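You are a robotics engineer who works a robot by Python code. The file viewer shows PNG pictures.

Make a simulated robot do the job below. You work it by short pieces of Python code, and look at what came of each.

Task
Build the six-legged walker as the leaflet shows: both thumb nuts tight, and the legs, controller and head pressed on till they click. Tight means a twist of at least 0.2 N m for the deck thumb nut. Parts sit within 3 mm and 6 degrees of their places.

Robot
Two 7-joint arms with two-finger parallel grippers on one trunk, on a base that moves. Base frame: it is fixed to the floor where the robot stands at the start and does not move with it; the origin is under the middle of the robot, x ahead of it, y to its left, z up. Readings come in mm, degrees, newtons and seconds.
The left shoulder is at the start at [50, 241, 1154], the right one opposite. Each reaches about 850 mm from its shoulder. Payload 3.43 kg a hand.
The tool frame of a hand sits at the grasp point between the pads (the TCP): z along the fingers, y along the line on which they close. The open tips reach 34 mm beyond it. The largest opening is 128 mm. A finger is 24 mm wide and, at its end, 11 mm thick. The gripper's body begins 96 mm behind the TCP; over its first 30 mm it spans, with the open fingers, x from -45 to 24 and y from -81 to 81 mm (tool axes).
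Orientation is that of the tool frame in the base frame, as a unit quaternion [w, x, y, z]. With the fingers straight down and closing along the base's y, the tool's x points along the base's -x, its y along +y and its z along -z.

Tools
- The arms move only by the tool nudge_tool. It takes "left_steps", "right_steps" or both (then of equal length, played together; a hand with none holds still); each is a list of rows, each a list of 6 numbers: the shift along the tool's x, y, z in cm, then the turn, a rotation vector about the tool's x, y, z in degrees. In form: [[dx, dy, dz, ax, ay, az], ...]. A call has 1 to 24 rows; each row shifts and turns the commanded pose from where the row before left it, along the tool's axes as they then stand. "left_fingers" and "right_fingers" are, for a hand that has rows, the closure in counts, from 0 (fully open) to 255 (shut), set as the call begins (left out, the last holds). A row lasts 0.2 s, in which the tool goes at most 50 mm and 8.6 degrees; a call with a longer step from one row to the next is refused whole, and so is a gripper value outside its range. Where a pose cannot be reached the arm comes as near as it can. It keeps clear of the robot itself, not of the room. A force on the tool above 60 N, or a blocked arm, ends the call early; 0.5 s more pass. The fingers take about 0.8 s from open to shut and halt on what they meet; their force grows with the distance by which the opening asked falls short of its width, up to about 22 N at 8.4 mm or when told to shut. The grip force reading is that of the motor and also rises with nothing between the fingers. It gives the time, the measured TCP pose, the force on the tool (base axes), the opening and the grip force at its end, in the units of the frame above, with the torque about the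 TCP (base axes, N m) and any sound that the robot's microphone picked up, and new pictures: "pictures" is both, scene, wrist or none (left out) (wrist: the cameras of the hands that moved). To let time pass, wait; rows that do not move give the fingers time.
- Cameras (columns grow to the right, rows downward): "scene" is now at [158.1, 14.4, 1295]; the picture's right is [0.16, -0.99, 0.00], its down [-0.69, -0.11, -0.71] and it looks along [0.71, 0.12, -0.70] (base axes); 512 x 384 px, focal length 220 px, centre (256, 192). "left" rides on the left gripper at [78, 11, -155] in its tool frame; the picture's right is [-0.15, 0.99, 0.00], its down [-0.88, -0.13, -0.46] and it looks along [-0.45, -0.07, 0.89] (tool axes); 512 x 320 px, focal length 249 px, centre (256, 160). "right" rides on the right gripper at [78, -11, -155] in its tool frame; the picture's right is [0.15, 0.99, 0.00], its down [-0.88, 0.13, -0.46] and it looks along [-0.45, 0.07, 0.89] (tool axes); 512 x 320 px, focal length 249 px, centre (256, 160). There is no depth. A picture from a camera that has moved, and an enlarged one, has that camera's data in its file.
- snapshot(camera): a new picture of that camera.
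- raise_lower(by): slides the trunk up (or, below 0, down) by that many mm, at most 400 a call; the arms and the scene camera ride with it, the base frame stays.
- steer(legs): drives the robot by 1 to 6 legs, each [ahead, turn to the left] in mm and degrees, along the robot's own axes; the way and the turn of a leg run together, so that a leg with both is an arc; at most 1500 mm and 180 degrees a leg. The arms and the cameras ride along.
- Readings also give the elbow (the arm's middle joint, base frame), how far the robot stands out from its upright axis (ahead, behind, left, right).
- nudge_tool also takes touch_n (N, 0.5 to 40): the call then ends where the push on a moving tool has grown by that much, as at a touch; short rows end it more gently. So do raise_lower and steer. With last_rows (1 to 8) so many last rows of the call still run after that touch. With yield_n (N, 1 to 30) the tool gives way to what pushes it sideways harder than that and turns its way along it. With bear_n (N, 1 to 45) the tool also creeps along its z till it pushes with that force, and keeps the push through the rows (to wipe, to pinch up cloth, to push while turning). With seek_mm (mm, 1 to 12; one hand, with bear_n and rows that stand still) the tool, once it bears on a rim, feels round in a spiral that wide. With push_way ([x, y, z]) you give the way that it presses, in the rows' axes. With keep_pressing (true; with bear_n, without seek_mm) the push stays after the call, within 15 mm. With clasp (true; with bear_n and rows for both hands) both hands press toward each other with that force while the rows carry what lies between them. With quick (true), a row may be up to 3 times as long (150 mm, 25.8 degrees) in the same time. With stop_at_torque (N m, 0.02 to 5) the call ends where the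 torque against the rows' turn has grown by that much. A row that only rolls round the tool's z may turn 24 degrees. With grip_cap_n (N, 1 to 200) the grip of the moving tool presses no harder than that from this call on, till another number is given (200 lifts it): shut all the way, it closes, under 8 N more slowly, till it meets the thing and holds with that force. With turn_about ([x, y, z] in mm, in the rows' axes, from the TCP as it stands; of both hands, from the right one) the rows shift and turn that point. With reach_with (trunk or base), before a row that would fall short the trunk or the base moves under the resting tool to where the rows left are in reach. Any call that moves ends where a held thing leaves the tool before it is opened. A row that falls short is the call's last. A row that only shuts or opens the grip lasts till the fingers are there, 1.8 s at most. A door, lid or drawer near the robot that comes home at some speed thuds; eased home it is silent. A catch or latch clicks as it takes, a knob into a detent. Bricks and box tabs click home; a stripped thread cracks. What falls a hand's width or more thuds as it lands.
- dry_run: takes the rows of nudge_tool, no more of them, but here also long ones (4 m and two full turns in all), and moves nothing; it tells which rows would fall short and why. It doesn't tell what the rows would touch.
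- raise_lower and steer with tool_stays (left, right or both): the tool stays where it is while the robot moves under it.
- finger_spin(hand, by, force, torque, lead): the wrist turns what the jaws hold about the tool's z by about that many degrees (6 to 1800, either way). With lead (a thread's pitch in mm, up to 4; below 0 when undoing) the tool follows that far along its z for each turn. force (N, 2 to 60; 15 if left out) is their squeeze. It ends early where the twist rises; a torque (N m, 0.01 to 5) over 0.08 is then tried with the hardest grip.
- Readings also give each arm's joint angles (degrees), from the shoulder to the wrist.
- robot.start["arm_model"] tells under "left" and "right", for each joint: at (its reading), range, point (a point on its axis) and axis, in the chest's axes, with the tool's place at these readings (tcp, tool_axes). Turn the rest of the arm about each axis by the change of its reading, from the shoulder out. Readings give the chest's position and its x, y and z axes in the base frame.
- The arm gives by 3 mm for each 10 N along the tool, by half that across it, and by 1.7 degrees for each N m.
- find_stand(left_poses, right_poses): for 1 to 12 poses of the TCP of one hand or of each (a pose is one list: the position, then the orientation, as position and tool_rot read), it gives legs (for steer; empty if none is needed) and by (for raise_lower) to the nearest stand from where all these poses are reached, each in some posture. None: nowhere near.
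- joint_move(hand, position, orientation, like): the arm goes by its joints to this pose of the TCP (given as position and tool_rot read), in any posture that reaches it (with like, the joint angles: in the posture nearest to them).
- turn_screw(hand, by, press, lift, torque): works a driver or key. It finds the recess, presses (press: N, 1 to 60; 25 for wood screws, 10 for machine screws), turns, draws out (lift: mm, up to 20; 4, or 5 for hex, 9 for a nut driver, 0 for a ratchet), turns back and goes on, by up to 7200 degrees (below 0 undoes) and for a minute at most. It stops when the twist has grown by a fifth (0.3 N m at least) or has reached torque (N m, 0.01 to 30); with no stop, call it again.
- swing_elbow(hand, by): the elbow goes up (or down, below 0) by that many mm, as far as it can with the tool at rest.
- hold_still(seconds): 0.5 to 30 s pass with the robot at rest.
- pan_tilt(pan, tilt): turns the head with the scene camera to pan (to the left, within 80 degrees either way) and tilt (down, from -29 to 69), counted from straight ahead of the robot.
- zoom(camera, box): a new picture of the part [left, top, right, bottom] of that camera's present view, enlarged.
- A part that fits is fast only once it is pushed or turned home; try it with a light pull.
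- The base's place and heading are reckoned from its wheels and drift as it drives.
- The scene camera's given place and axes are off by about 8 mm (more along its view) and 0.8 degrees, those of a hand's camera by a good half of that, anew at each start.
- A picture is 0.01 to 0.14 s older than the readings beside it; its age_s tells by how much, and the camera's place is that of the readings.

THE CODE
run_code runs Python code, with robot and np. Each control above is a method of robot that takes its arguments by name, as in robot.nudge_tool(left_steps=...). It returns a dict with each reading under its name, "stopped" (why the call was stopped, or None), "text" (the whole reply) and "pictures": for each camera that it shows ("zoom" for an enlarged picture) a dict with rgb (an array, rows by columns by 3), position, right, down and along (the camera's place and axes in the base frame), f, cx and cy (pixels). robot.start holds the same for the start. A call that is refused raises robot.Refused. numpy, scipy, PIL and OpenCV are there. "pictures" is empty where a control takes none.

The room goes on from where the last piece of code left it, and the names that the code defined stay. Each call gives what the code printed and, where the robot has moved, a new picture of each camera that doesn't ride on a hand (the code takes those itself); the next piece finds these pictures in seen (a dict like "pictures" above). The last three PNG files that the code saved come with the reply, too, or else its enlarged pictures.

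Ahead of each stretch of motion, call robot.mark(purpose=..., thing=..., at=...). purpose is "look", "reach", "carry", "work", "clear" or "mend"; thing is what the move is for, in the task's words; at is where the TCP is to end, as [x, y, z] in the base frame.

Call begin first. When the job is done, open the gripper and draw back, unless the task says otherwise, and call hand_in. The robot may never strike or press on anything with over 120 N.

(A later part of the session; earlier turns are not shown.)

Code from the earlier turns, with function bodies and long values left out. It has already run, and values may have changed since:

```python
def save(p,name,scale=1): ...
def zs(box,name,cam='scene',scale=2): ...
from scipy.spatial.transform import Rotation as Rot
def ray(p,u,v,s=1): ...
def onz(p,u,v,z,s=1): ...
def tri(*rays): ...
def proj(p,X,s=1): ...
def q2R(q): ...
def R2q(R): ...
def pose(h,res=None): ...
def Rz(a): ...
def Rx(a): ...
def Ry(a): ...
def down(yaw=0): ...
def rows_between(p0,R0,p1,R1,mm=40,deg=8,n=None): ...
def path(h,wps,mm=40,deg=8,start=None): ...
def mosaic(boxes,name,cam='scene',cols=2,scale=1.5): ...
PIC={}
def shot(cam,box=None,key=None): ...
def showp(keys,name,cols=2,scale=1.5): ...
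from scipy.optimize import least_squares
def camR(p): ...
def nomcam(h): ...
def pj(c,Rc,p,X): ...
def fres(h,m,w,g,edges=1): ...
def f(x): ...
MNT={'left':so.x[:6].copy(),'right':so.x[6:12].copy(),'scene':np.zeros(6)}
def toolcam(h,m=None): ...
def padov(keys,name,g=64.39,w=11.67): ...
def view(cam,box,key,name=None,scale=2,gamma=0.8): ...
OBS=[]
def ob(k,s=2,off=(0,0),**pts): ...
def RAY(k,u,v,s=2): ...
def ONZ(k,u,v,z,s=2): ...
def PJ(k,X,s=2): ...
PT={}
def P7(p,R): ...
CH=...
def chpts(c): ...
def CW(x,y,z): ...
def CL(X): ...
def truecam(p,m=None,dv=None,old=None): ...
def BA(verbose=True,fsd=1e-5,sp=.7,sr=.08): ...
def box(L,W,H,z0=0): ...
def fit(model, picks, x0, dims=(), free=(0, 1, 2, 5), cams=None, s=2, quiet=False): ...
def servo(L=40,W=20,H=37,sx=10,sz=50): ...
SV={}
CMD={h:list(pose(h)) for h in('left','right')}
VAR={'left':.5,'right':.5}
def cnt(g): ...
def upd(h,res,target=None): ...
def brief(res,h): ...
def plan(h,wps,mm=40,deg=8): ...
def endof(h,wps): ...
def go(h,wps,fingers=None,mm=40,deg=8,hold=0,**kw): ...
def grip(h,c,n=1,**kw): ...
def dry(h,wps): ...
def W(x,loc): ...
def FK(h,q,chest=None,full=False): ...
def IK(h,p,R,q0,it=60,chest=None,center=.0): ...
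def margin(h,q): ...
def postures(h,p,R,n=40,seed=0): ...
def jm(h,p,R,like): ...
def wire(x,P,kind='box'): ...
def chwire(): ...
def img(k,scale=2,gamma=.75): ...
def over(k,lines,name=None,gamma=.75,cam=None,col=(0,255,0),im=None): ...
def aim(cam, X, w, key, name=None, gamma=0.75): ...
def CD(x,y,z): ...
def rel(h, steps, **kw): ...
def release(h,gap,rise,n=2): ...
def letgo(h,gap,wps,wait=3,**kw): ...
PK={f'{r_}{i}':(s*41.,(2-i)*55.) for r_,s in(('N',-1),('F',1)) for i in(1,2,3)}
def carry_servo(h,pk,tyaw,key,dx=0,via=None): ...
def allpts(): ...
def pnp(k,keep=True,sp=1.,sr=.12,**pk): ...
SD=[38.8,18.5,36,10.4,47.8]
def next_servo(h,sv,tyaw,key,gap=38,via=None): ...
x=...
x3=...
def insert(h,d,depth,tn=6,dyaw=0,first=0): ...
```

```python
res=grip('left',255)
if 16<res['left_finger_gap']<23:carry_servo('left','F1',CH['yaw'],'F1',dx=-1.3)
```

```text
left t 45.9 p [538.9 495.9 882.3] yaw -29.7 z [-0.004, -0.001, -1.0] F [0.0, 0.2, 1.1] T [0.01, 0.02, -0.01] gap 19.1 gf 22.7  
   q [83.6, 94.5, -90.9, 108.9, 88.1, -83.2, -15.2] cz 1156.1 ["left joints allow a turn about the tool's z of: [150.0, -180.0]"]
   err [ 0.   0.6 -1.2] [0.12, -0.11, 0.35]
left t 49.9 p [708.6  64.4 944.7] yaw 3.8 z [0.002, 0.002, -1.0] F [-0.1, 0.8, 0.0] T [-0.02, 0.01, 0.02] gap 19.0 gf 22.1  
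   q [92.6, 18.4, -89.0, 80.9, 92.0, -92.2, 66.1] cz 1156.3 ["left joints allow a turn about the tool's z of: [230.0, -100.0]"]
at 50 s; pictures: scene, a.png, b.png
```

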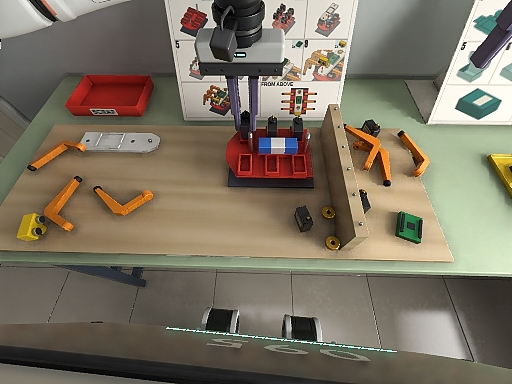

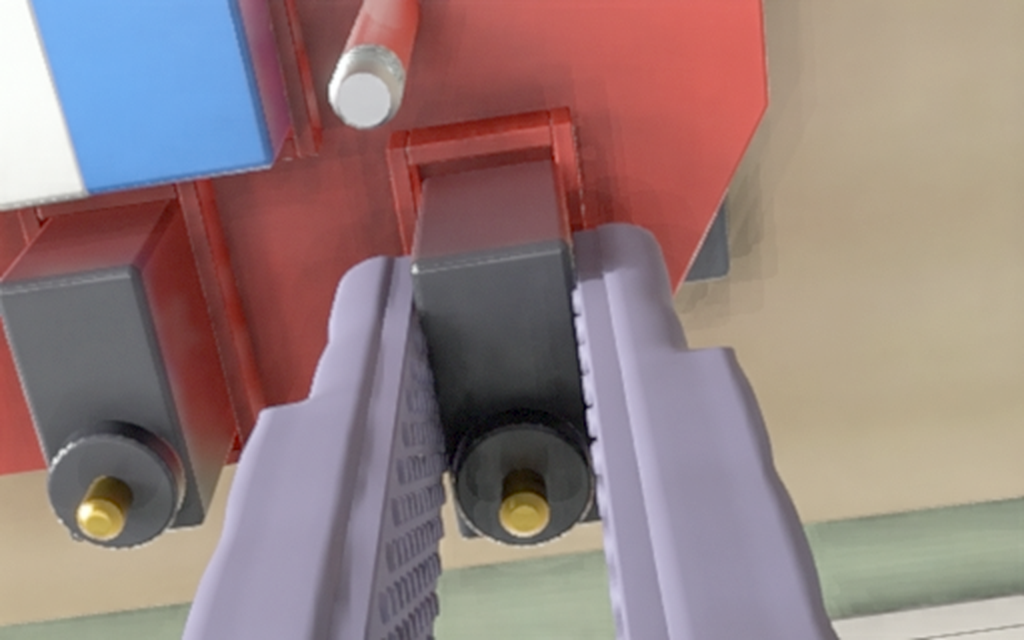

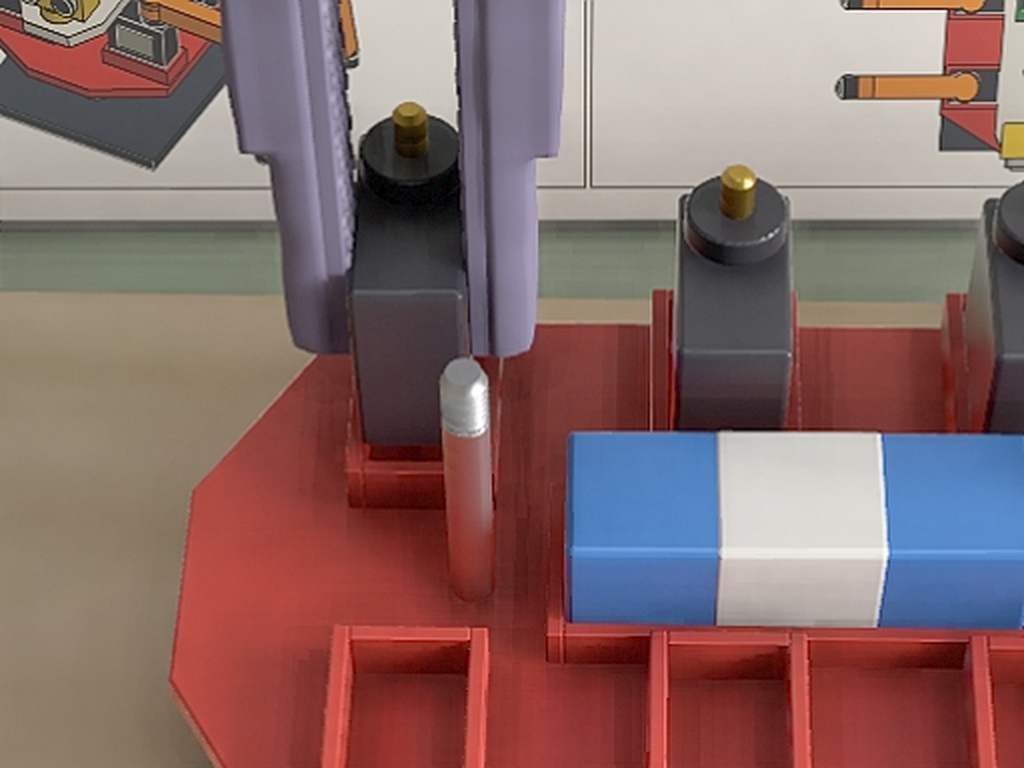

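```python
pnp('F1w',F1b=(387,150),F1a=(573,121),st1=(362,100),pnF=(768,105))
pnp('F1s',F1a=(347,469),st1=(463,373),N1d=(335,626),N1c=(488,629),N2d=(650,631),N2c=(805,634),F2d=(653,290),F3d=(947,294),pnF=(193,491),pnN=(170,679))
x,d=fit(lambda:servo(*SD),{'F1w':dict(bBR=(425,180),bBL=(549,159),tBR=(412,268),tBL=(565,247),sh=(524,516)),'F1s':dict(tBL=(354,291),tBR=(464,292),bBL=(367,445),sh=(408,112))},np.r_[CW(41,55,6),0,0,3.5]);loc=CL(x[:3]);print(loc,x[5]-CH['yaw'])
x3,d=fit(lambda:servo(*SD),{'F1w':dict(tBL=(134,274),sh=(99,521)),'F1s':dict(tBL=(681,352),tBR=(791,353),sh=(738,175))},np.r_[CW(41,0,-11),0,0,3.5]);print(CL(x3[:3]),x3[5]-CH['yaw'])
d=np.array([41.6,55,0])-loc
if np.abs(d[:2]).max()<2.5:
    res=insert('left',CD(d[0],d[1],0),loc[2]+15,dyaw=-.6*(x[5]-CH['yaw']))
    aim('scene',CW(25,30,15),85,'t','b.png',gamma=.65);
```

```text
F1w dv [-0.96, 1.5, 0.2, 0.02, 0.0, 0.02] res [-2, 2, -3, 4, 3, -2, 2, -3]
F1s dv [-0.2, -0.15, 0.56, -0.02, 0.02, 0.06] res [0, 1, 1, 0, -1, -1, 0, -1, 1, 0, 1, -1, 1, 0, -1, 0, -2, 2, -2, 0]
pose [710.12, 64.87, 893.89, 0.0, 0.0, 4.2] dims [] res [-2, 1, 2, 2, -1, 0, -3, -2, 2, 0, -2, 1, -2, 0, -1, -2, 2, 1]
[41.3 56.   2.9] 0.7653450105467248
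pose [713.18, 8.65, 881.49, 0.0, 0.0, 2.69] dims [] res [-1, -1, 1, 2, 0, -1, -2, 0, 2, 1]
[41.  -0.3 -9.5] -0.7466390640655294
left t 51.8 p [707.7  62.4 934.5] yaw 3.2 z [-0.002, 0.002, -1.0] F [0.4, 0.7, 1.0] T [0.04, 0.04, 0.02] gap 19.0 gf 21.6 STOP stopped in row 6 (left hand): the force on the tool changed by as much as was asked; the commanded pose now lies on the row's line, as far along as the tool got
   q [91.3, 18.2, -89.3, 80.8, 91.0, -91.3, 65.7] cz 1156.2 ["left joints allow a turn about the tool's z of: [230.0, -100.0]", "stopped in row 6 (left hand): the force on the tool changed by as much as was asked; the commanded pose now lies on the row's line, as far along as the tool got"]
moved [ -1.   -1.5 -11. ] local [38.7 53.7 43.6]
at 52 s; pictures: scene, b.png
```

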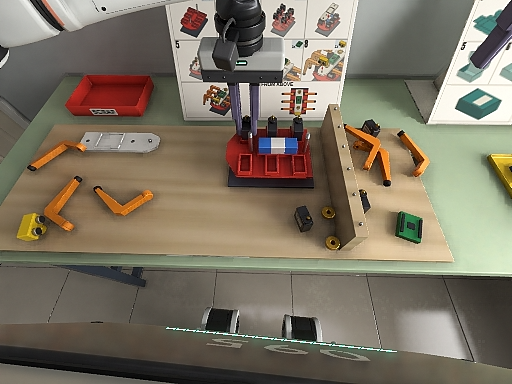

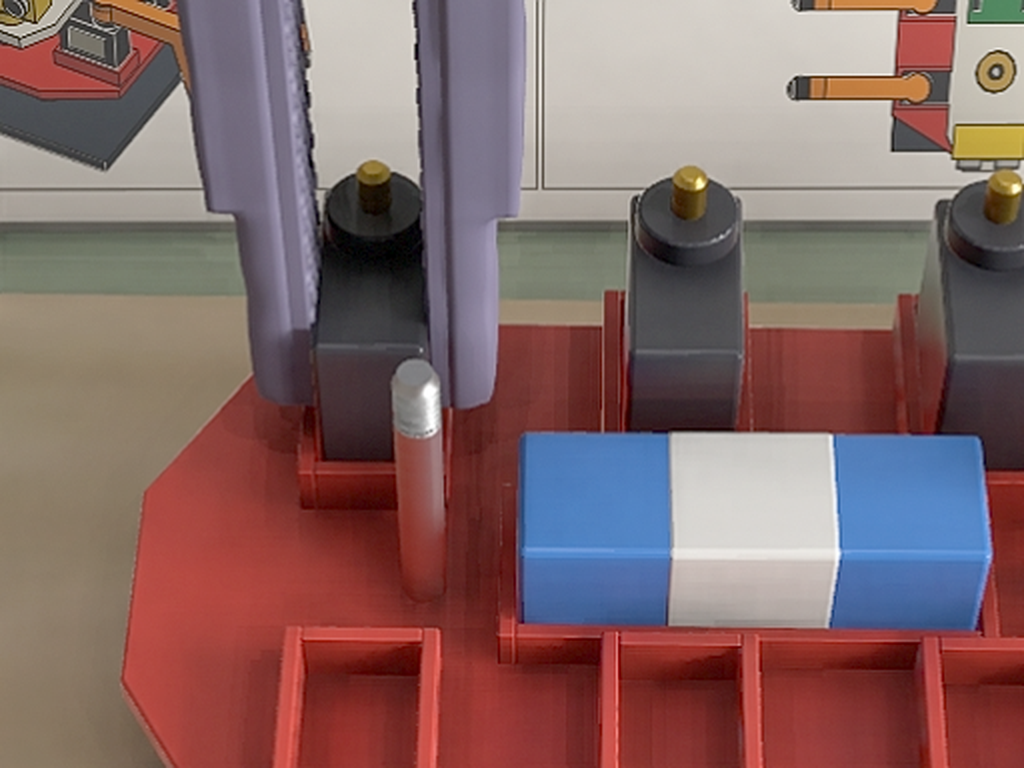

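```python
view('scene',[285,175,385,255],'S6a','a.png',gamma=.65);view('scene',[335,108,445,192],'S6b','b.png',gamma=.7);view('right',[225,5,400,175],'R2a','c.png',gamma=.8)
view('right',[340,0,512,60],'R2b')
```

```text
at 52 s; pictures: a.png, b.png, c.png
```

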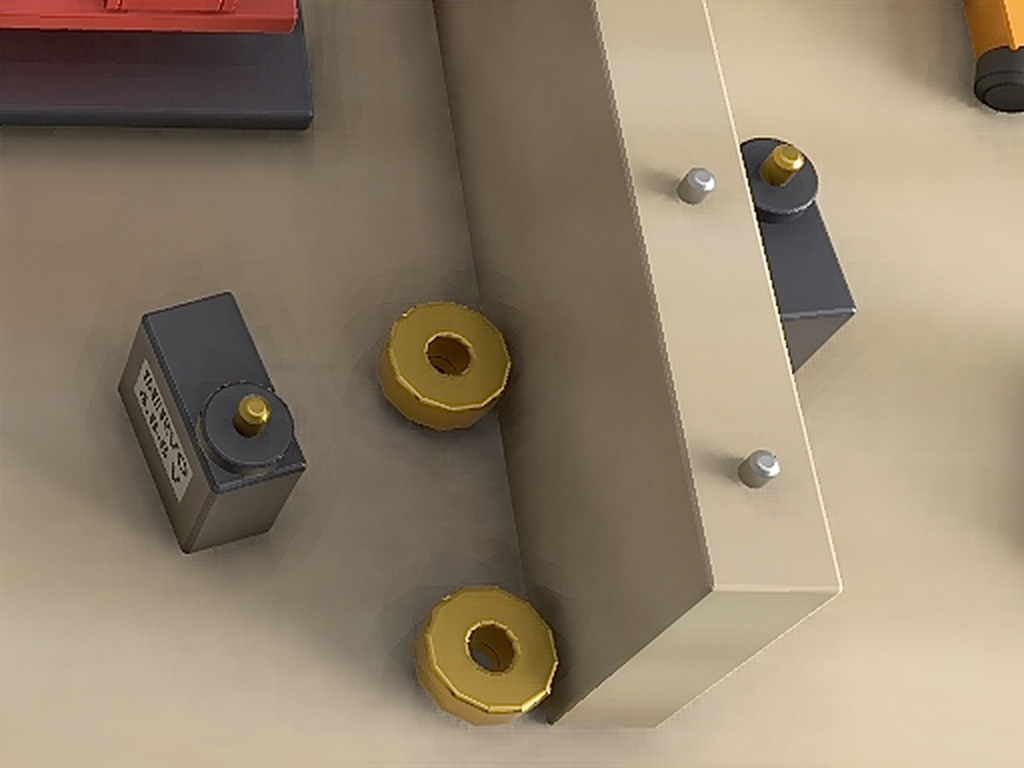

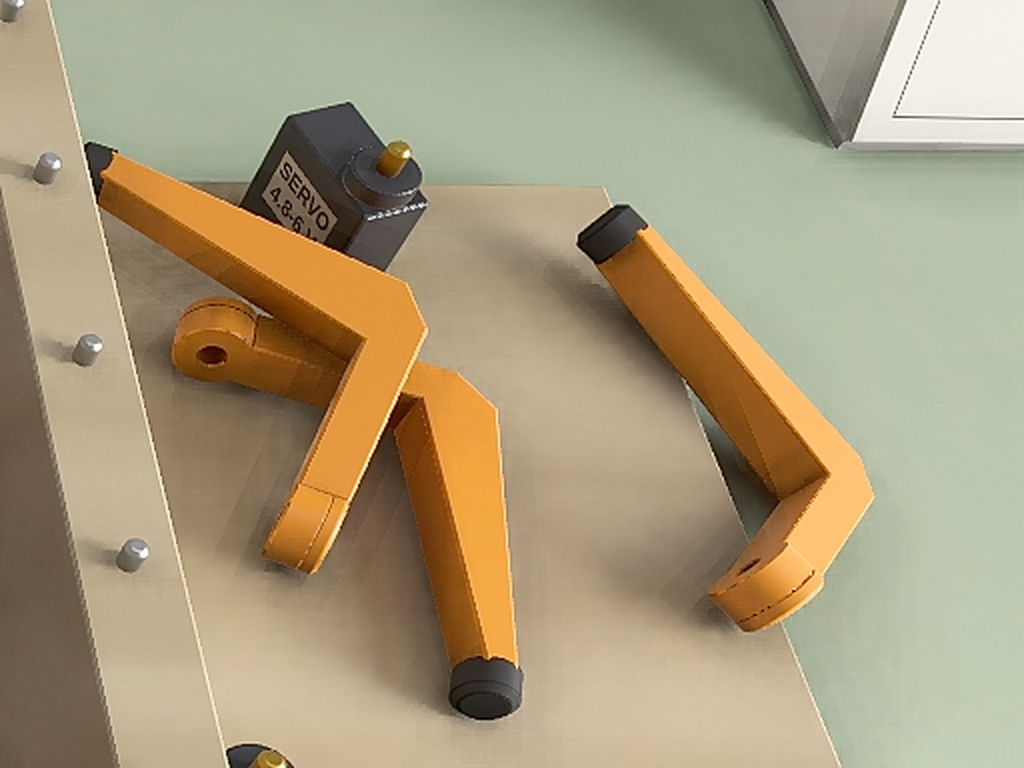

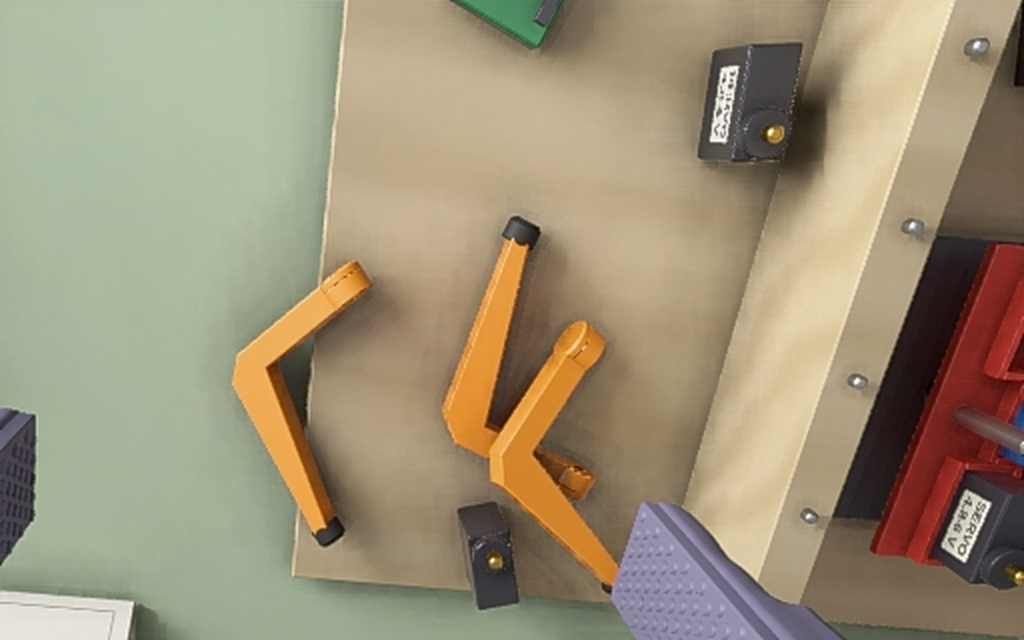

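```python
ob('S6a',peg1=(765,463),peg2=(702,179),sv4=(255,408),sv5=(788,157),nut1=(449,355),nut2=(492,648),rTL=(712,589),rTR=(842,590),rBR=(656,727),baseNR=(313,117))
ob('S6b',peg3=(137,548),peg4=(91,343),peg5=(51,163),sv6=(399,151),bBR=(604,186))
ob('R2a',peg2=(981,46),peg3=(915,227),peg4=(860,382),peg5=(811,516),sv5=(775,133),sv6=(495,562),bBR=(293,575));ob('R2c',peg5=(384,465))
BA(verbose=False);print({n:np.round(PT[n],1).tolist() for n in['peg1','peg2','peg3','peg4','peg5','rTL','rTR','rBR','sv4','sv5','sv6','nut1','nut2','bBR']});print(MNT,{k:round(v,2) for k,v in CH.items()})
SV[4],_=fit(lambda:servo(*SD),{'S6a':dict(sh=(255,408),tBR=(144,315),tBL=(231,292),tFL=(306,463),tFR=(216,493),bFR=(187,552),bFL=(267,535),bBR=(119,387)),'R1a':dict(sh=(756,250))},[530,-62,831,0,0,200])
SV[5],_=fit(lambda:servo(*SD),{'S6a':dict(sh=(788,157),tBR=(856,310)),'R2a':dict(sh=(775,133),tBR=(749,44),tBL=(802,42),tFR=(732,161),tFL=(784,163),bFR=(698,158),bBR=(713,52))},[577,-178,831,0,0,10])
SV[6],_=fit(lambda:servo(*SD),{'S6b':dict(sh=(399,151),tBR=(288,117),tBL=(350,102),tFL=(428,202),tFR=(364,219)),'R2a':dict(sh=(495,562),tBL=(479,609),tBR=(519,603),bFL=(458,509),bFR=(497,503))},[780,-230,831,0,0,200])
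rk=Rz(CH['yaw']).T@(PT['rTR']-CW(0,0,0));print('rack right face Y',rk,CL(PT['rTL']),[CL(PT['peg%d'%i]) for i in range(1,6)])
print('servo5 local',CL(SV[5][:3]),SV[5][5]-CH['yaw'])
aim('scene',pose('left')[0]+[0,0,30],120,'t','a.png');
c,Rc=truecam(PIC['t']);p,R=pose('left')
over('t',[[p+R@np.array([12,y,z]) for z in(34,-100)] for y in(-9.5,-20.5,-25.5,-30.5,9.5,20.5,25.5,30.5)]+[[p+R@np.array([12,y,z]) for y in(-35,35)] for z in(34,0,-34,-66)],'a.png');
```

```text
{'peg1': [501.8, -143.3, 919.9], 'peg2': [555.6, -140.1, 920.1], 'peg3': [609.8, -137.0, 919.7], 'peg4': [663.6, -133.7, 919.8], 'peg5': [717.3, -130.7, 919.6], 'rTL': [481.4, -134.0, 914.4], 'rTR': [482.3, -154.4, 916.0], 'rBR': [482.5, -154.6, 831.8], 'sv4': [522.9, -67.9, 879.4], 'sv5': [587.1, -176.9, 878.6], 'sv6': [773.8, -237.2, 877.9], 'nut1': [553.6, -116.0, 845.3], 'nut2': [491.3, -119.4, 845.3], 'bBR': [818.0, -324.7, 829.5]}
{'left': array([-0.4, -1.2, -2.3, -0.1, -0.1,  0.2]), 'right': array([-3.6, -5.5,  1.7,  0.6, -0.7, -0.2]), 'scene': array([-1.9,  0.4, 27.7, -0.4, -0.4,  0.4])} {'cx': 672.28, 'cy': 6.13, 'cz': 891.44, 'yaw': 3.42, 'pitch': 54.98, 'xin': 17.89, 'xout': 64.02, 'hw': 13.38, 'bx': 17.08, 'by0': -55.32, 'by1': 30.95, 'bz': -1.89, 'sy1': 45.05, 'sy2': -69.05, 'sz': 42.71, 'pz': -10.81, 'px': 65.61, 'pyb': -81.58, 'pyn': 71.61, 'nx': 22.03, 'ny': 97.94}
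pose [531.74, -64.44, 831.85, 0.0, 0.0, 200.51] dims [] res [1, 4, 0, -1, -1, -1, 0, 3, 0, -3, -2, 2, 2, -5, 0, 0, 0, -2]
pose [577.14, -178.53, 830.57, 0.0, 0.0, 10.34] dims [] res [-1, 0, 1, 1, 0, 2, 2, 1, 0, 1, 1, 0, -3, -4, 0, -1, 0, -1]
pose [783.23, -233.41, 830.18, 0.0, 0.0, 200.68] dims [] res [0, 1, 0, -2, 0, 0, 0, 1, 0, -2, 0, -1, 1, 0, -1, -1, 0, -1, -2, -2]
rack right face Y [-199.2 -148.9   24.5] [-199.  -128.5   22.9] [array([-179.1, -139. ,   28.4]), array([-125.2, -139. ,   28.7]), array([ -70.9, -139.1,   28.2]), array([ -17. , -139. ,   28.4]), array([  36.8, -139.3,   28.1])]
servo5 local [-106.  -178.7  -60.9] 6.914513007173187
at 52 s; pictures: a.png
```

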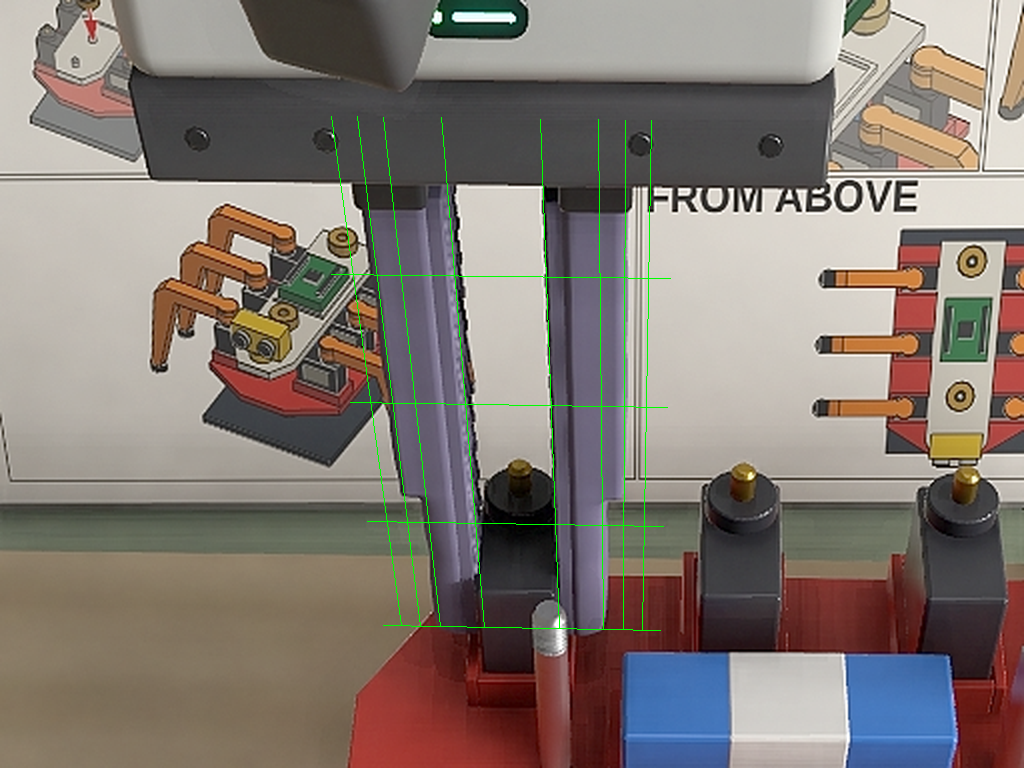

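```python
def leg(t=14,kx=62,kz=6,ax=68,az=19,bx=78,bz=11,jx=7,j0=0,j1=13,fix=88,fiz=-78,fox=96,foz=-77):
    P={}
    for s,y in(('L',t/2),('R',-t/2)):
        P.update({'kin'+s:(kx,y,kz),'ko1'+s:(ax,y,az),'ko2'+s:(bx,y,bz),'jl'+s:(jx,y,j0),'ju'+s:(jx,y,j1),'fi'+s:(fix,y,fiz),'fo'+s:(fox,y,foz)})
    P['hole']=(0,0,0);return P
def LP(side,**k):return {(n+side if n[-1] not in 'LR' and n!='hole' else n):v for n,v in k.items()}
def legpose0(k,hub,kin,fi,z=845):
    a,b,c=[ONZ(k,*u,z) for u in(hub,kin,fi)];x=(b-a)/np.linalg.norm(b-a);zz=-(c-b);zz-=x*(zz@x);zz/=np.linalg.norm(zz);y=np.cross(zz,x)
    return np.r_[a-[0,0,7]-x*7,Rot.from_matrix(np.stack([x,y,zz],1)).as_rotvec()],('L' if y[2]>0 else 'R')
LG={};LPK={}
LG['A'],sA=legpose0('S6b',(787,541),(829,474),(636,236));LG['B'],sB=legpose0('S6b',(299,485),(366,338),(106,176),855);LG['C'],sC=legpose0('S6b',(255,337),(422,399),(486,657));LG['D'],sD=legpose0('S3b',(728,624),(614,695),(467,587))
LG['E'],sE=legpose0('S3a',(532,487),(403,396),(633,84));LG['F'],sF=legpose0('S3b',(335,330),(259,320),(78,455))
print(sA,sB,sC,sD,sE,sF);oth=lambda s:'L' if s=='R' else 'R'
LPK['A']={'S6b':LP(sA,kin=(829,474),ko1=(875,497),ko2=(861,457),jl=(787,541),hole=(749,566),fi=(636,236),fo=(650,225),**{'kin'+oth(sA):(779,499)}),'R2a':LP(sA,kin=(268,364),ko1=(238,353),ko2=(232,383),ju=(320,287),fi=(326,528),fo=(313,535))}
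LPK['B']={'S6b':LP(sB,kin=(366,338),ko1=(428,329),ko2=(406,282),jl=(299,485),ju=(348,498),fi=(106,176),fo=(117,153)),'R2a':LP(sB,kin=(532,452),ko1=(490,453),ko2=(492,483),jl=(577,365),ju=(554,350))}
LPK['C']={'S6b':LP(sC,kin=(422,399),ko1=(459,371),ko2=(498,409),hole=(212,355),ju=(258,315),fi=(486,657),fo=(516,662)),'R2a':LP(sC,ko1=(455,443),ko2=(445,410),fo=(503,237),fi=(518,243))}
LPK['D']={'S3b':LP(sD,kin=(614,695),ko1=(604,738),ko2=(565,738),jl=(728,624),ju=(745,647),fi=(467,587),fo=(448,597)),'L1a':LP(sD,kin=(157,158),ko1=(136,107),ko2=(180,97),ju=(56,251),fi=(388,252),fo=(402,232)),'L2b':LP(sD,kin=(999,338),ko2=(888,372),ko1=(953,414))}
LPK['E']={'S3a':LP(sE,kin=(403,396),ko1=(327,427),ko2=(333,374),jl=(532,487),ju=(484,535),fi=(633,84),fo=(613,77),**{'kin'+oth(sE):(459,419)}),'L0a':LP(sE,kin=(566,221),ko2=(617,222),jl=(447,190),ju=(458,155))}
LD=np.array([14,62,6,68,19,78,11,7,0,13,88,-78,96,-77.])
def LT(x):return np.array(x[:3]),Rot.from_rotvec(x[3:]).as_matrix()
def legres(x,picks,P,cams=None):
    o,R=LT(x);out=[]
    for k,pk in picks.items():
        c,Rc=cams(k) if cams else truecam(PIC[k]);out.append((pj(c,Rc,PIC[k],np.array([P[n] for n in pk],float)@R.T+o)*2-np.array(list(pk.values()))).ravel())
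    return np.concatenate(out)
ks=list(LPK)
def F(v):
    P=leg(*v[:14]);return np.concatenate([legres(v[14+6*i:20+6*i],LPK[k],P) for i,k in enumerate(ks)]+[[v[8]*3]])
so=least_squares(F,np.r_[LD,np.concatenate([LG[k] for k in ks])],loss='soft_l1',f_scale=3);LD=so.x[:14];print(LD)
for i,k in enumerate(ks):
    LG[k]=so.x[14+6*i:20+6*i];o,R=LT(LG[k]);print(k,o,np.round(R.T,2).tolist(),legres(LG[k],LPK[k],leg(*LD)).round().astype(int).tolist())
def circ(r,z,n=24):return [(r*np.cos(a),r*np.sin(a),z) for a in np.linspace(0,2*np.pi,n+1)]
HR=9.5
def legwire(o,R):
    P=leg(*LD);L=[[P[n+s] for n in('jl','kin','fi','fo','ko2','ko1','ju','jl')] for s in 'LR']+[[P[n+'L'],P[n+'R']] for n in('kin','ko1','ko2','fi','fo')]+[circ(HR,0),circ(HR,LD[9]),circ(3,0)]
    return [np.array(l,float)@R.T+o for l in L]
over('S6b',sum([legwire(*LT(LG[k])) for k in 'ABC'],[])+wire(SV[6],servo(*SD)),'a.png');over('R2a',sum([legwire(*LT(LG[k])) for k in 'ABC'],[])+wire(SV[6],servo(*SD)),'b.png');
```

```text
L L R R R L
[ 13.3  51.3  -1.4  59.8  11.2  70.2   2.    7.9   0.2  11.9  72.1 -77.5  79.3 -77.3]
A [ 673.5 -317.9  844.5] [[0.71, -0.64, -0.28], [0.03, -0.36, 0.93], [-0.7, -0.67, -0.24]] [1, -2, 0, 0, -2, 0, -1, -1, 1, 1, 3, -2, -1, 1, 1, 3, -1, 4, 0, 2, 2, 0, 1, 0, -1, -3, 1, -4]
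B [ 685.  -211.3  835.7] [[0.86, -0.41, 0.29], [-0.23, 0.18, 0.96], [-0.45, -0.89, 0.06]] [-2, 2, 0, 0, 1, 1, 2, 1, 1, 5, 0, -1, 1, 1, -6, 3, 5, 3, 5, 3, 1, 6, 5, 6]
C [ 736.  -199.6  839.6] [[-0.25, -0.97, -0.05], [0.02, 0.04, -1.0], [0.97, -0.25, 0.01]] [0, -1, 0, 1, -1, 0, 0, 1, 0, 0, 1, 2, 2, 5, 0, 1, -2, 7, 4, 4, 5, 5]
D [567.3 266.9 842.2] [[-0.71, 0.7, -0.06], [0.06, -0.03, -1.0], [-0.7, -0.71, -0.02]] [-1, 1, 1, -1, 0, -1, 1, -1, 0, -1, 1, -3, 1, -1, 1, -2, 2, -2, 0, -3, 0, -4, 1, -2, -1, -1, 2, -4, 0, 1, 1, 0]
E [488.2 395.9 841.4] [[0.38, 0.92, -0.05], [-0.01, -0.05, -1.0], [-0.92, 0.38, -0.01]] [1, -1, 0, 1, 1, -2, 0, -1, 0, 0, 1, 1, -1, -3, -2, 2, -1, -3, 1, -2, 0, -2, -1, 1]
at 52 s; pictures: a.png, b.png
```

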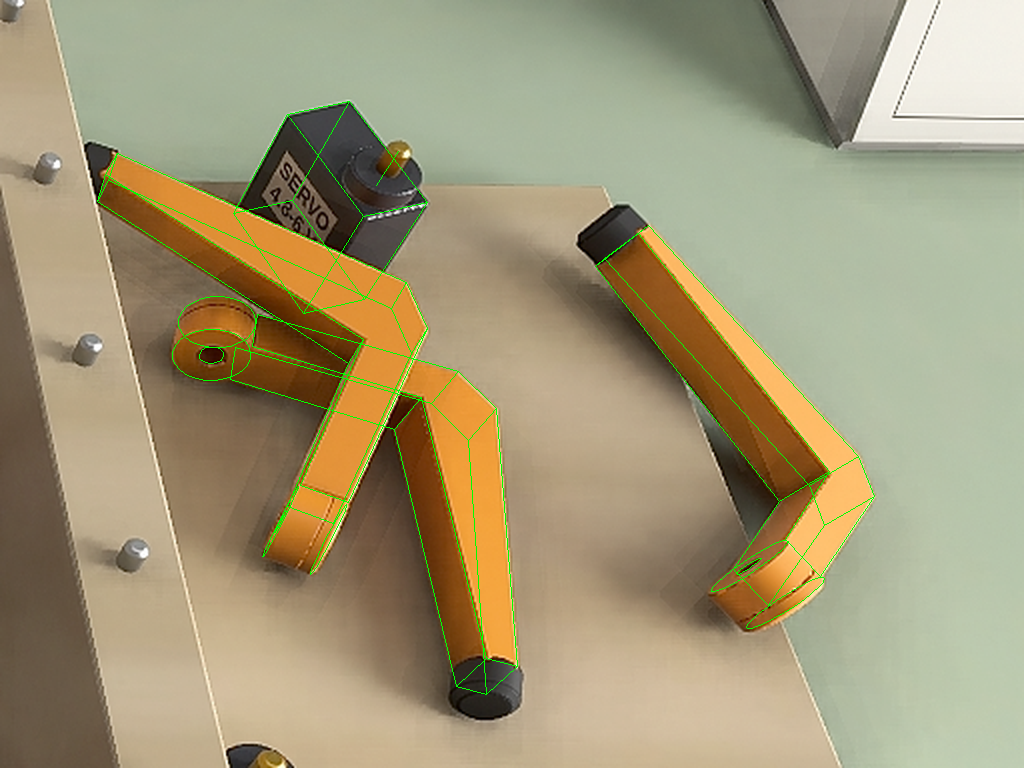

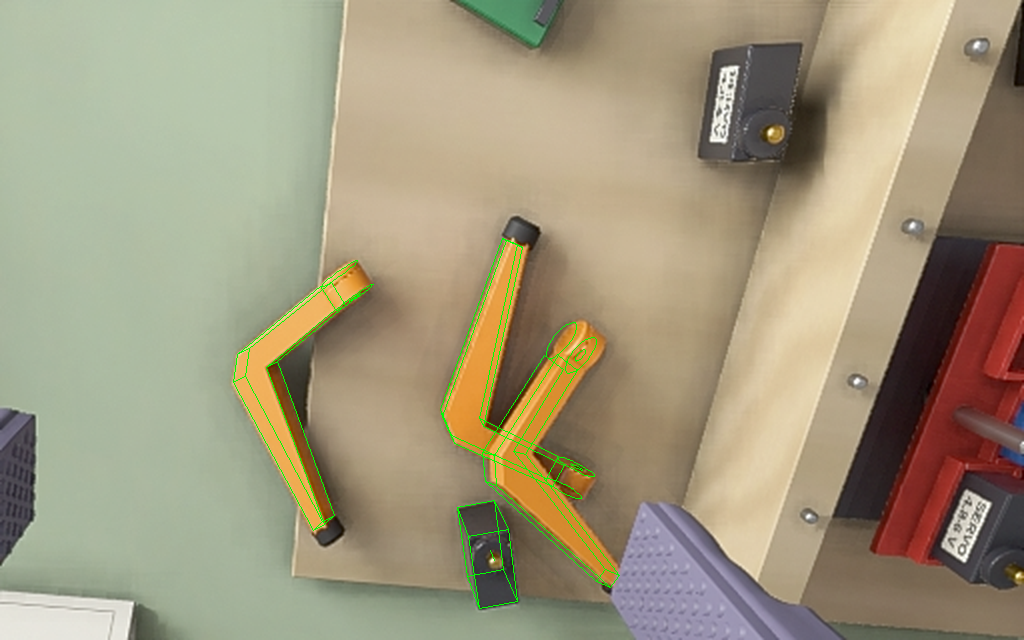

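```python
from matplotlib.path import Path as MPath
```

```text
Traceback (most recent call last):
  File "code44", line 2, in <module>
    from matplotlib.path import Path as MPath
ModuleNotFoundError: No module named 'matplotlib'
at 52 s; pictures: none, as the robot has not moved
```

```python
def legcloud():
    P=leg(*LD);poly=np.array([P[n+'L'] for n in('jl','kin','fi','fo','ko2','ko1','ju','jl')])[:,[0,2]];pts=[]
    for a,b in zip(poly[:-1],poly[1:]):
        for t in np.linspace(0,1,int(np.linalg.norm(b-a)/2)+2):
            q=a+(b-a)*t;pts+=[(q[0],y,q[1]) for y in(-LD[0]/2,0,LD[0]/2)]
    for z in(0,6,12):pts+=circ(HR,z)
    for z in(-78,-82,-86):pts+=[(x+76,y,zz) for x,y,zz in circ(7.5,z,12)]
    return np.array(pts)
LC=legcloud()
def boxcloud(x,L,W_,H,step=3):
    g_=np.array(np.meshgrid(np.linspace(-L/2,L/2,int(L/step)+2),np.linspace(-W_/2,W_/2,int(W_/step)+2),np.linspace(0,H,int(H/step)+2))).reshape(3,-1).T
    m=(np.abs(g_[:,0])>L/2-.01)|(np.abs(g_[:,1])>W_/2-.01)|(g_[:,2]>H-.01)
    return g_[m]@Rot.from_euler('xyz',x[3:],degrees=True).as_matrix().T+np.array(x[:3])
def handboxes(gap):
    B=[]
    for s in(-1,1):
        B+=[((-12,12),sorted((s*gap/2,s*(gap/2+11.7))),(-8,34)),((-12,12),sorted((s*gap/2,s*(gap/2+16.5))),(-96,-8))]
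    B+=[((-45,24),(-81,81),(-126,-96)),((-48,48),(-85,85),(-200,-126)),((40,105),(-35,35),(-190,-135))]
    return np.array(B,float)
def clear(p,R,gap,cloud):
    Q=(cloud-p)@R;B=handboxes(gap)
    d=np.maximum(np.maximum(B[:,None,:,0]-Q[None],Q[None]-B[:,None,:,1]),-1e9)
    out=np.where((d>0).any(2),np.linalg.norm(np.maximum(d,0),axis=2),d.max(2));return round(float(out.min()),1)
def lc(k):o,R=LT(LG[k]);return LC@R.T+o
RACK=boxcloud(np.r_[CW(-44,-139,-60),0,0,CH['yaw']],310,20.5,84)
ZB=831.7
for gap in(30,36):
  for dx in(0,-5):
    g=W(SV[6],[dx,0,0]);g[2]=ZB+49;print('sv6',gap,dx,{k:clear(g,down(SV[6][5]),gap,lc(k)) for k in 'ABC'})
g=SV[5][:3].copy();g[2]=ZB+60;print('sv5',clear(g,down(SV[5][5]+90),55,RACK),clear(g,down(SV[5][5]-90),55,RACK))
view('scene',None,'S7');print('leaflet',ONZ('S7',181,119,820),ONZ('S7',341,121,820),ONZ('S7',429,123,820))
print('leaflet top',tri(RAY('z4',1022,68),RAY('S2',686,-0)) if False else None)
g4=np.r_[SV[4][:2],ZB+49];g5=np.r_[SV[5][:2],ZB+60];g6=np.r_[SV[6][:2],ZB+49]
print('a');dry('right',[(g6+[0,0,90],down(20.7)),(g6,None),(g6+[0,0,130],None),(CW(-41,-55,110),down(3.4)),(CW(-41,-55,38),None),(g4+[0,0,90],down(20.5)),(g4,None),(CW(-41,0,110),down(3.4)),(CW(-41,0,38),None)])
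print('b');dry('right',[(g6+[0,0,90],down(-159.3)),(g6,None),(g6+[0,0,130],None),(CW(-41,-55,110),down(-176.6)),(CW(-41,-55,38),None),(g4+[0,0,90],down(-159.5)),(g4,None),(CW(-41,0,110),down(-176.6)),(CW(-41,0,38),None)])
```

```text
sv6 30 0 {'A': 40.8, 'B': -1.5, 'C': 17.1}
sv6 30 -5 {'A': 42.6, 'B': 0.5, 'C': 21.2}
sv6 36 0 {'A': 38.0, 'B': -2.3, 'C': 15.4}
sv6 36 -5 {'A': 39.9, 'B': -1.1, 'C': 19.5}
sv5 12.2 12.2
leaflet [1083.3  653.1  820. ] [1096.8  372.5  820. ] [1101.4  220.1  820. ]
leaflet top None
a
every row is in reach
b
right hand would fall short: row 8, 9 (row 8: the arm would meet the other arm; short by 43.0 mm and 4.0 degrees; another posture of the arm reaches the last pose; with reach_with the robot looks for a place from which the rows are in reach)
at 52 s; pictures: scene
```

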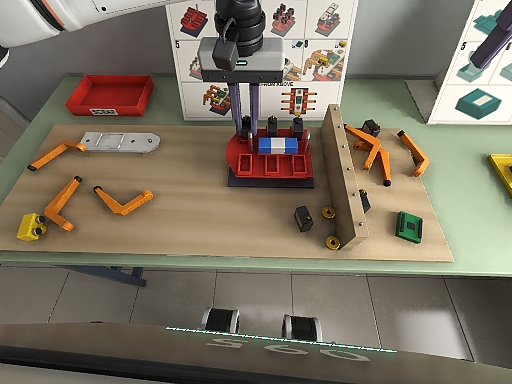

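```python
for gap in(26,30):
  for tz in(15,20,24):
    out=[]
    for dx in(0,-4,-7,-10):
        g=W(SV[6],[dx,0,0]);g[2]=ZB+34+tz;out.append(clear(g,down(SV[6][5]),gap,lc('B')))
    print(gap,tz,out)
for tz in(15,20,24):
    g=W(SV[6],[0,0,0]);g[2]=ZB+34+tz;print('ends',tz,clear(g,down(SV[6][5]+90),48,lc('B')),clear(g,down(SV[6][5]+90),48,lc('C')))
print('leaflet',ONZ('S7',181,119,820,1),ONZ('S7',341,121,820,1),ONZ('S7',429,123,820,1))
o,R=LT(LG['B']);P=leg(*LD);print({n:(R@np.array(P[n])+o).round(0).tolist() for n in('ko2L','ko2R','foL','foR','ko1L')})
```

```text
26 15 [-0.7, 1.3, 3.1, 4.7]
26 20 [1.0, 3.0, 4.2, 5.5]
26 24 [1.1, 3.1, 4.9, 6.7]
30 15 [-1.5, -0.3, 1.3, 3.1]
30 20 [-0.2, 1.5, 3.1, 4.3]
30 24 [0.4, 1.6, 3.3, 5.1]
ends 15 -3.0 6.8
ends 20 -1.7 9.5
ends 24 -0.4 12.7
leaflet [818.7 263.3 820. ] [ 844.5 -178.4  820. ] [ 854.9 -414.3  820. ]
{'ko2L': [743.0, -241.0, 863.0], 'ko2R': [746.0, -243.0, 850.0], 'foL': [786.0, -174.0, 861.0], 'foR': [790.0, -176.0, 848.0], 'ko1L': [730.0, -245.0, 860.0]}
at 52 s; pictures: none, as the robot has not moved
```

```python
def go2(wl,wr,fl=None,fr=None,mm=40,deg=8,delay=(0,0),**kw):
    rows={'left':[[0]*6]*delay[0]+plan('left',wl,mm,deg),'right':[[0]*6]*delay[1]+plan('right',wr,mm,deg)};tg={'left':endof('left',wl),'right':endof('right',wr)}
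    n=max(map(len,rows.values()))
    for h in rows:rows[h]+=[[0]*6]*(n-len(rows[h]))
    for i in range(0,n,24):
        a={h+'_steps':rows[h][i:i+24] for h in rows}
        if fl is not None:a['left_fingers']=int(fl)
        if fr is not None:a['right_fingers']=int(fr)
        res=robot.nudge_tool(**a,**kw)
        if res['stopped']:break
    for h in rows:upd(h,res,tg[h]);brief(res,h)
    return res
CMD['right']=list(pose('right'));VAR['right']=.6
robot.mark(purpose='clear',thing='servo',at=(CMD['left'][0]+[0,0,50]).tolist())
res=grip('left',cnt(36))
g6=W(SV[6],[-7,0,0]);g6[2]=ZB+54;p0=CMD['left'][0]
robot.mark(purpose='reach',thing='servo',at=g6.tolist())
res=go2([(p0+[0,0,50],None,26),(p0+[0,40,62],down(10)),([707,409,965],down(93.3))],[(g6+[-8,-8,110],down(SV[6][5]-180),25),(g6+[0,0,50],None,15)],fr=cnt(27))
aim('right',SV[6][:3]+[0,0,20],150,'R3');over('R3',wire(SV[6],servo(*SD))+legwire(*LT(LG['B'])),'a.png');view('left',None,'L8','b.png');view('right',None,'R3f','c.png');
```

```text
left t 52.3 p [707.7  62.4 934.5] yaw 3.2 z [-0.002, 0.002, -1.0] F [0.0, -0.6, -0.7] T [-0.01, 0.0, -0.05] gap 35.9 gf 0.0  
   q [91.3, 18.2, -89.3, 80.8, 91.0, -91.3, 65.7] cz 1156.2 ["left joints allow a turn about the tool's z of: [230.0, -100.0]"]
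   err [-0.2  1.3 -1.4] [0.0, -0.16, -0.06]
left t 55.8 p [706.8 410.3 963.6] yaw 93.2 z [0.003, 0.0, -1.0] F [-0.3, -0.8, -0.5] T [0.0, -0.02, 0.02] gap 35.9 gf 0.0  
   q [93.7, 60.4, -87.8, 81.8, 90.9, -95.4, 114.7] cz 1158.3 ["left joints allow a turn about the tool's z of: [280.0, -50.0]", "right joints allow a turn about the tool's z of: [340.0, 0.0]"]
   err [ 0.1  0.2 -0.6] [-0.11, -0.02, -0.06]
right t 55.8 p [ 789.9 -230.7  935.1] yaw 20.6 z [0.0, -0.002, -1.0] F [0.4, 0.6, 0.8] T [-0.01, 0.01, 0.01] gap 26.7 gf 0.0  
   q [95.8, 30.3, -98.5, 64.6, -83.1, 87.2, -166.9] cz 1158.3 ["left joints allow a turn about the tool's z of: [280.0, -50.0]", "right joints allow a turn about the tool's z of: [340.0, 0.0]"]
at 56 s; pictures: scene, a.png, b.png, c.png
```

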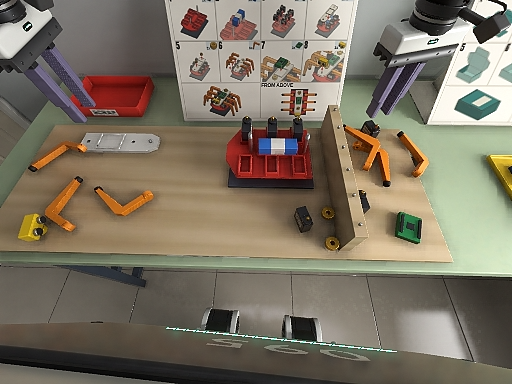

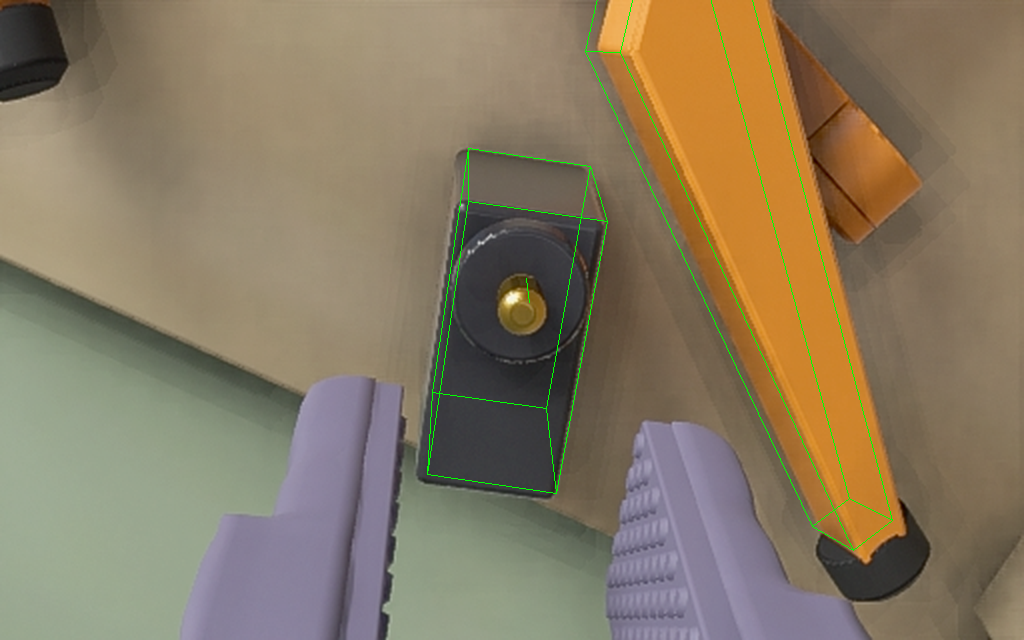

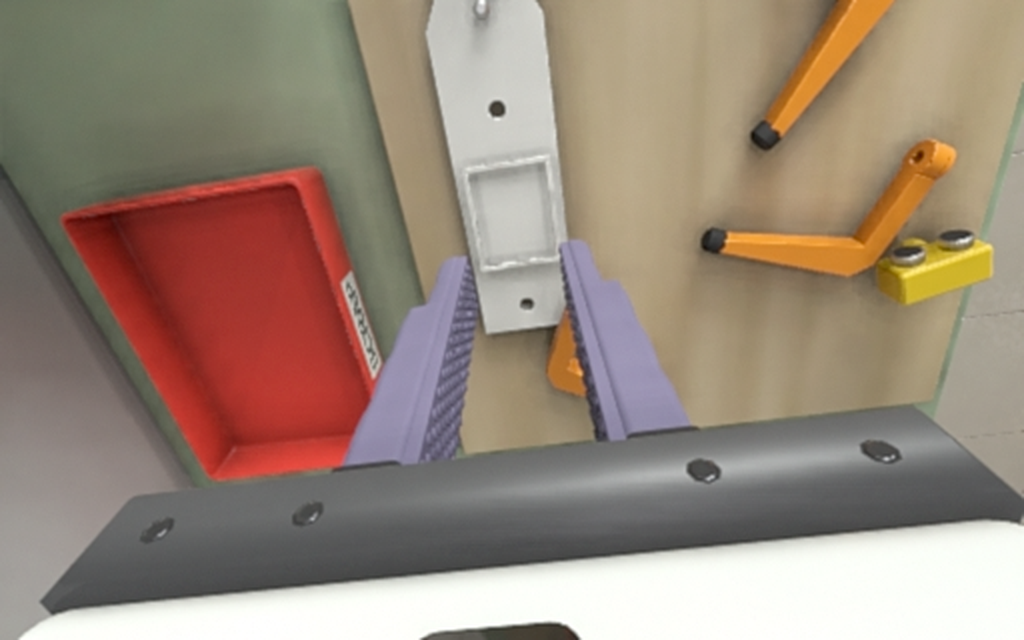

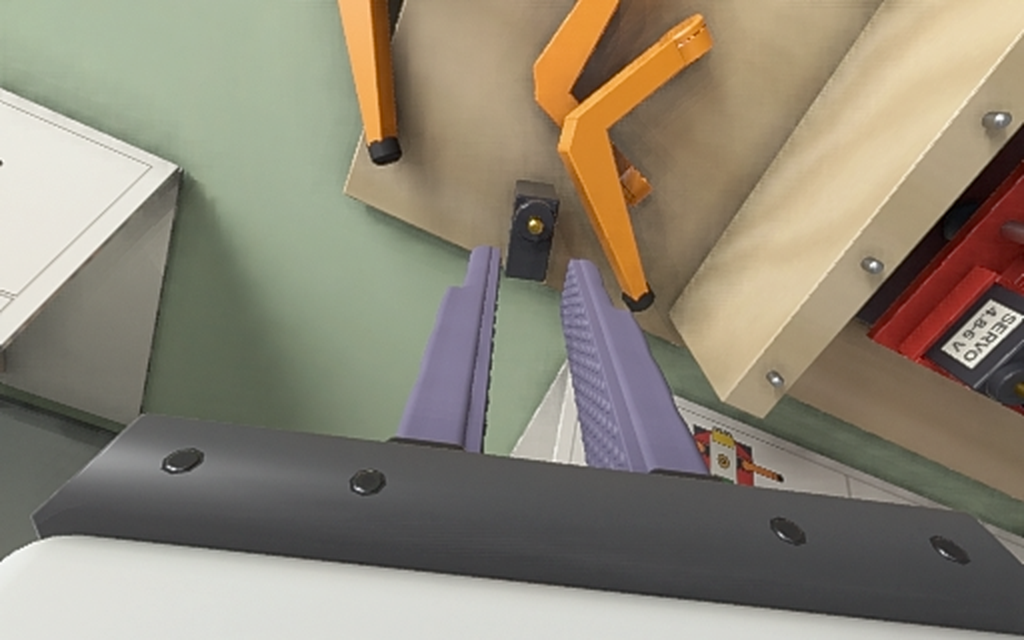

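```python
ob('R3',sv6=(521,312));ob('R3f',peg4=(1000,119),peg5=(875,266),bBR=(343,192))
ob('L8',dkh1=(497,109),dkh2=(527,304))
x,_=fit(lambda:servo(*SD),{'R3':dict(sh=(521,312),tFL=(461,206),tFR=(605,223),tBL=(416,482),tBR=(553,497))},np.r_[SV[6][:2],ZB,0,0,SV[6][5]],free=(0,1,5))
g=W(x,[-7,0,0]);g[2]=ZB+54;g+=CMD['right'][0]-pose('right')[0]
res=go('right',[(g+[0,0,25],None,13),(g,None,9)])
if not res['stopped'] and np.linalg.norm(res['right_ft_force'])<3:
    res=grip('right',255)
view('right',[176,70,336,200],'R4','a.png');
```

```text
pose [783.87, -234.18, 831.7, 0.0, 0.0, 200.91] dims [] res [2, -4, 0, 0, -4, 3, 5, -1, -2, 2]
   err [ 0.9 -0.1  0. ] [0.06, 0.01, -0.03]
right t 57.2 p [ 791.3 -231.9  886. ] yaw 20.6 z [0.0, 0.0, -1.0] F [0.3, 0.4, 0.2] T [-0.01, 0.0, 0.02] gap 26.7 gf 0.0  
   q [91.1, 29.9, -99.5, 63.5, -85.2, 82.4, -167.3] cz 1158.3 ["right joints allow a turn about the tool's z of: [340.0, 0.0]"]
right t 57.9 p [ 791.3 -231.9  886.1] yaw 20.6 z [0.0, -0.002, -1.0] F [0.9, -0.2, -0.2] T [-0.02, 0.0, 0.0] gap 19.2 gf 21.8  
   q [91.1, 29.9, -99.5, 63.6, -85.2, 82.4, -167.2] cz 1158.3 ["right joints allow a turn about the tool's z of: [340.0, 0.0]"]
at 58 s; pictures: scene, a.png
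```

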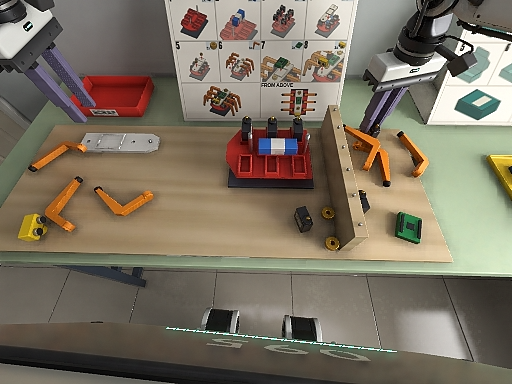

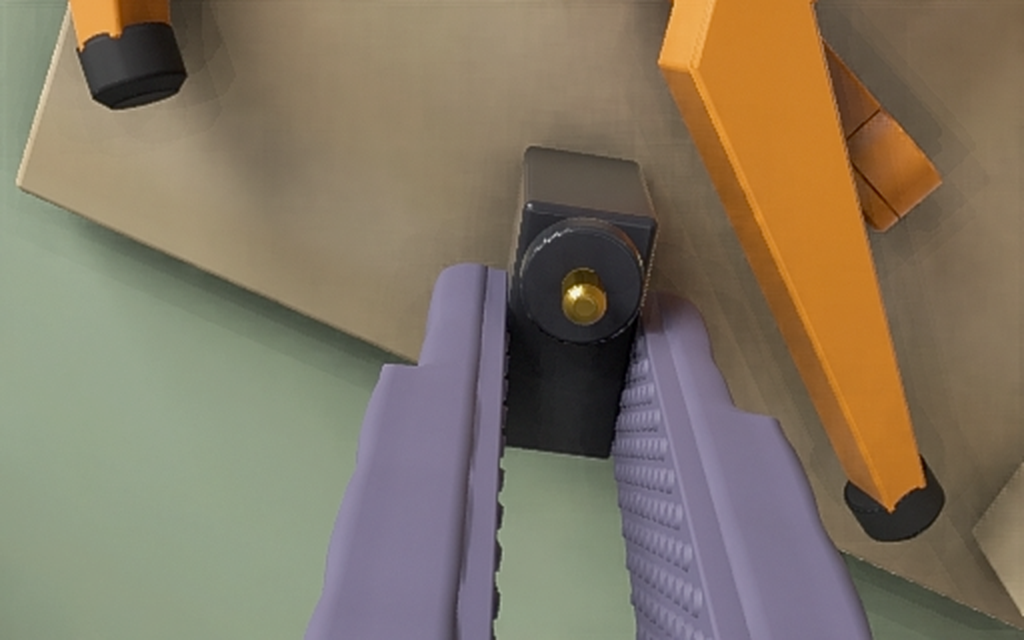

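```python
def inhand(h):return lambda k:toolcam(h)
xi,_=fit(lambda:servo(*SD),{'R4':dict(sh=(585,306),tFL=(527,205),tFR=(657,222),bFL=(527,146),bFR=(638,160),tBR=(610,458))},[7,0,54,180,0,0],free=(0,1,2),cams=inhand('right'))
def carry_servo(h,pk,tyaw,key,off,via=None,hov=5):
    X,Y=PK[pk];tR=down(tyaw);tp=CW(X,Y,hov)-tR@np.array(off,float);p0=CMD[h][0]
    robot.mark(purpose='carry',thing='servo',at=(tp-[0,0,11+hov]).tolist())
    zt=CH['cz']+57+off[2];dirn=tp-p0;dirn[2]=0;dirn/=np.linalg.norm(dirn)
    w=(via or [(p0+[0,0,80],None,30),(np.r_[(p0+dirn*25)[:2],zt],None)])+[(np.r_[(tp-dirn*18)[:2],zt],tR),(np.r_[tp[:2],zt-18],tR,26),(tp,tR,16)]
    res=go(h,w)
    aim(h,CW(X,Y,15),170,key+'w');aim('scene',CW(X*.6,Y*.7,15),85,key+'s')
    over(key+'w',[],'a.png',gamma=.6);over(key+'s',[],'b.png',gamma=.65);return res
carry_servo('right','N3',CH['yaw'],'N3',xi[:3]);
```

```text
pose [8.28, -0.19, 52.83, 180.0, 0.0, 0.0] dims [] res [0, -5, 1, -1, 0, 1, 2, 0, -1, 2, -2, 4]
   err [ 0.   0.1 -0.9] [0.11, 0.0, 0.36]
right t 61.1 p [642.9 -50.4 948.4] yaw 3.8 z [-0.0, 0.002, -1.0] F [-1.3, 0.4, -0.2] T [0.02, -0.01, -0.01] gap 19.2 gf 22.1  
   q [100.4, 21.1, -97.8, 96.8, -80.8, 84.7, -109.0] cz 1158.0 ["right joints allow a turn about the tool's z of: [310.0, -60.0]"]
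at 61 s; pictures: scene, a.png, b.png
```

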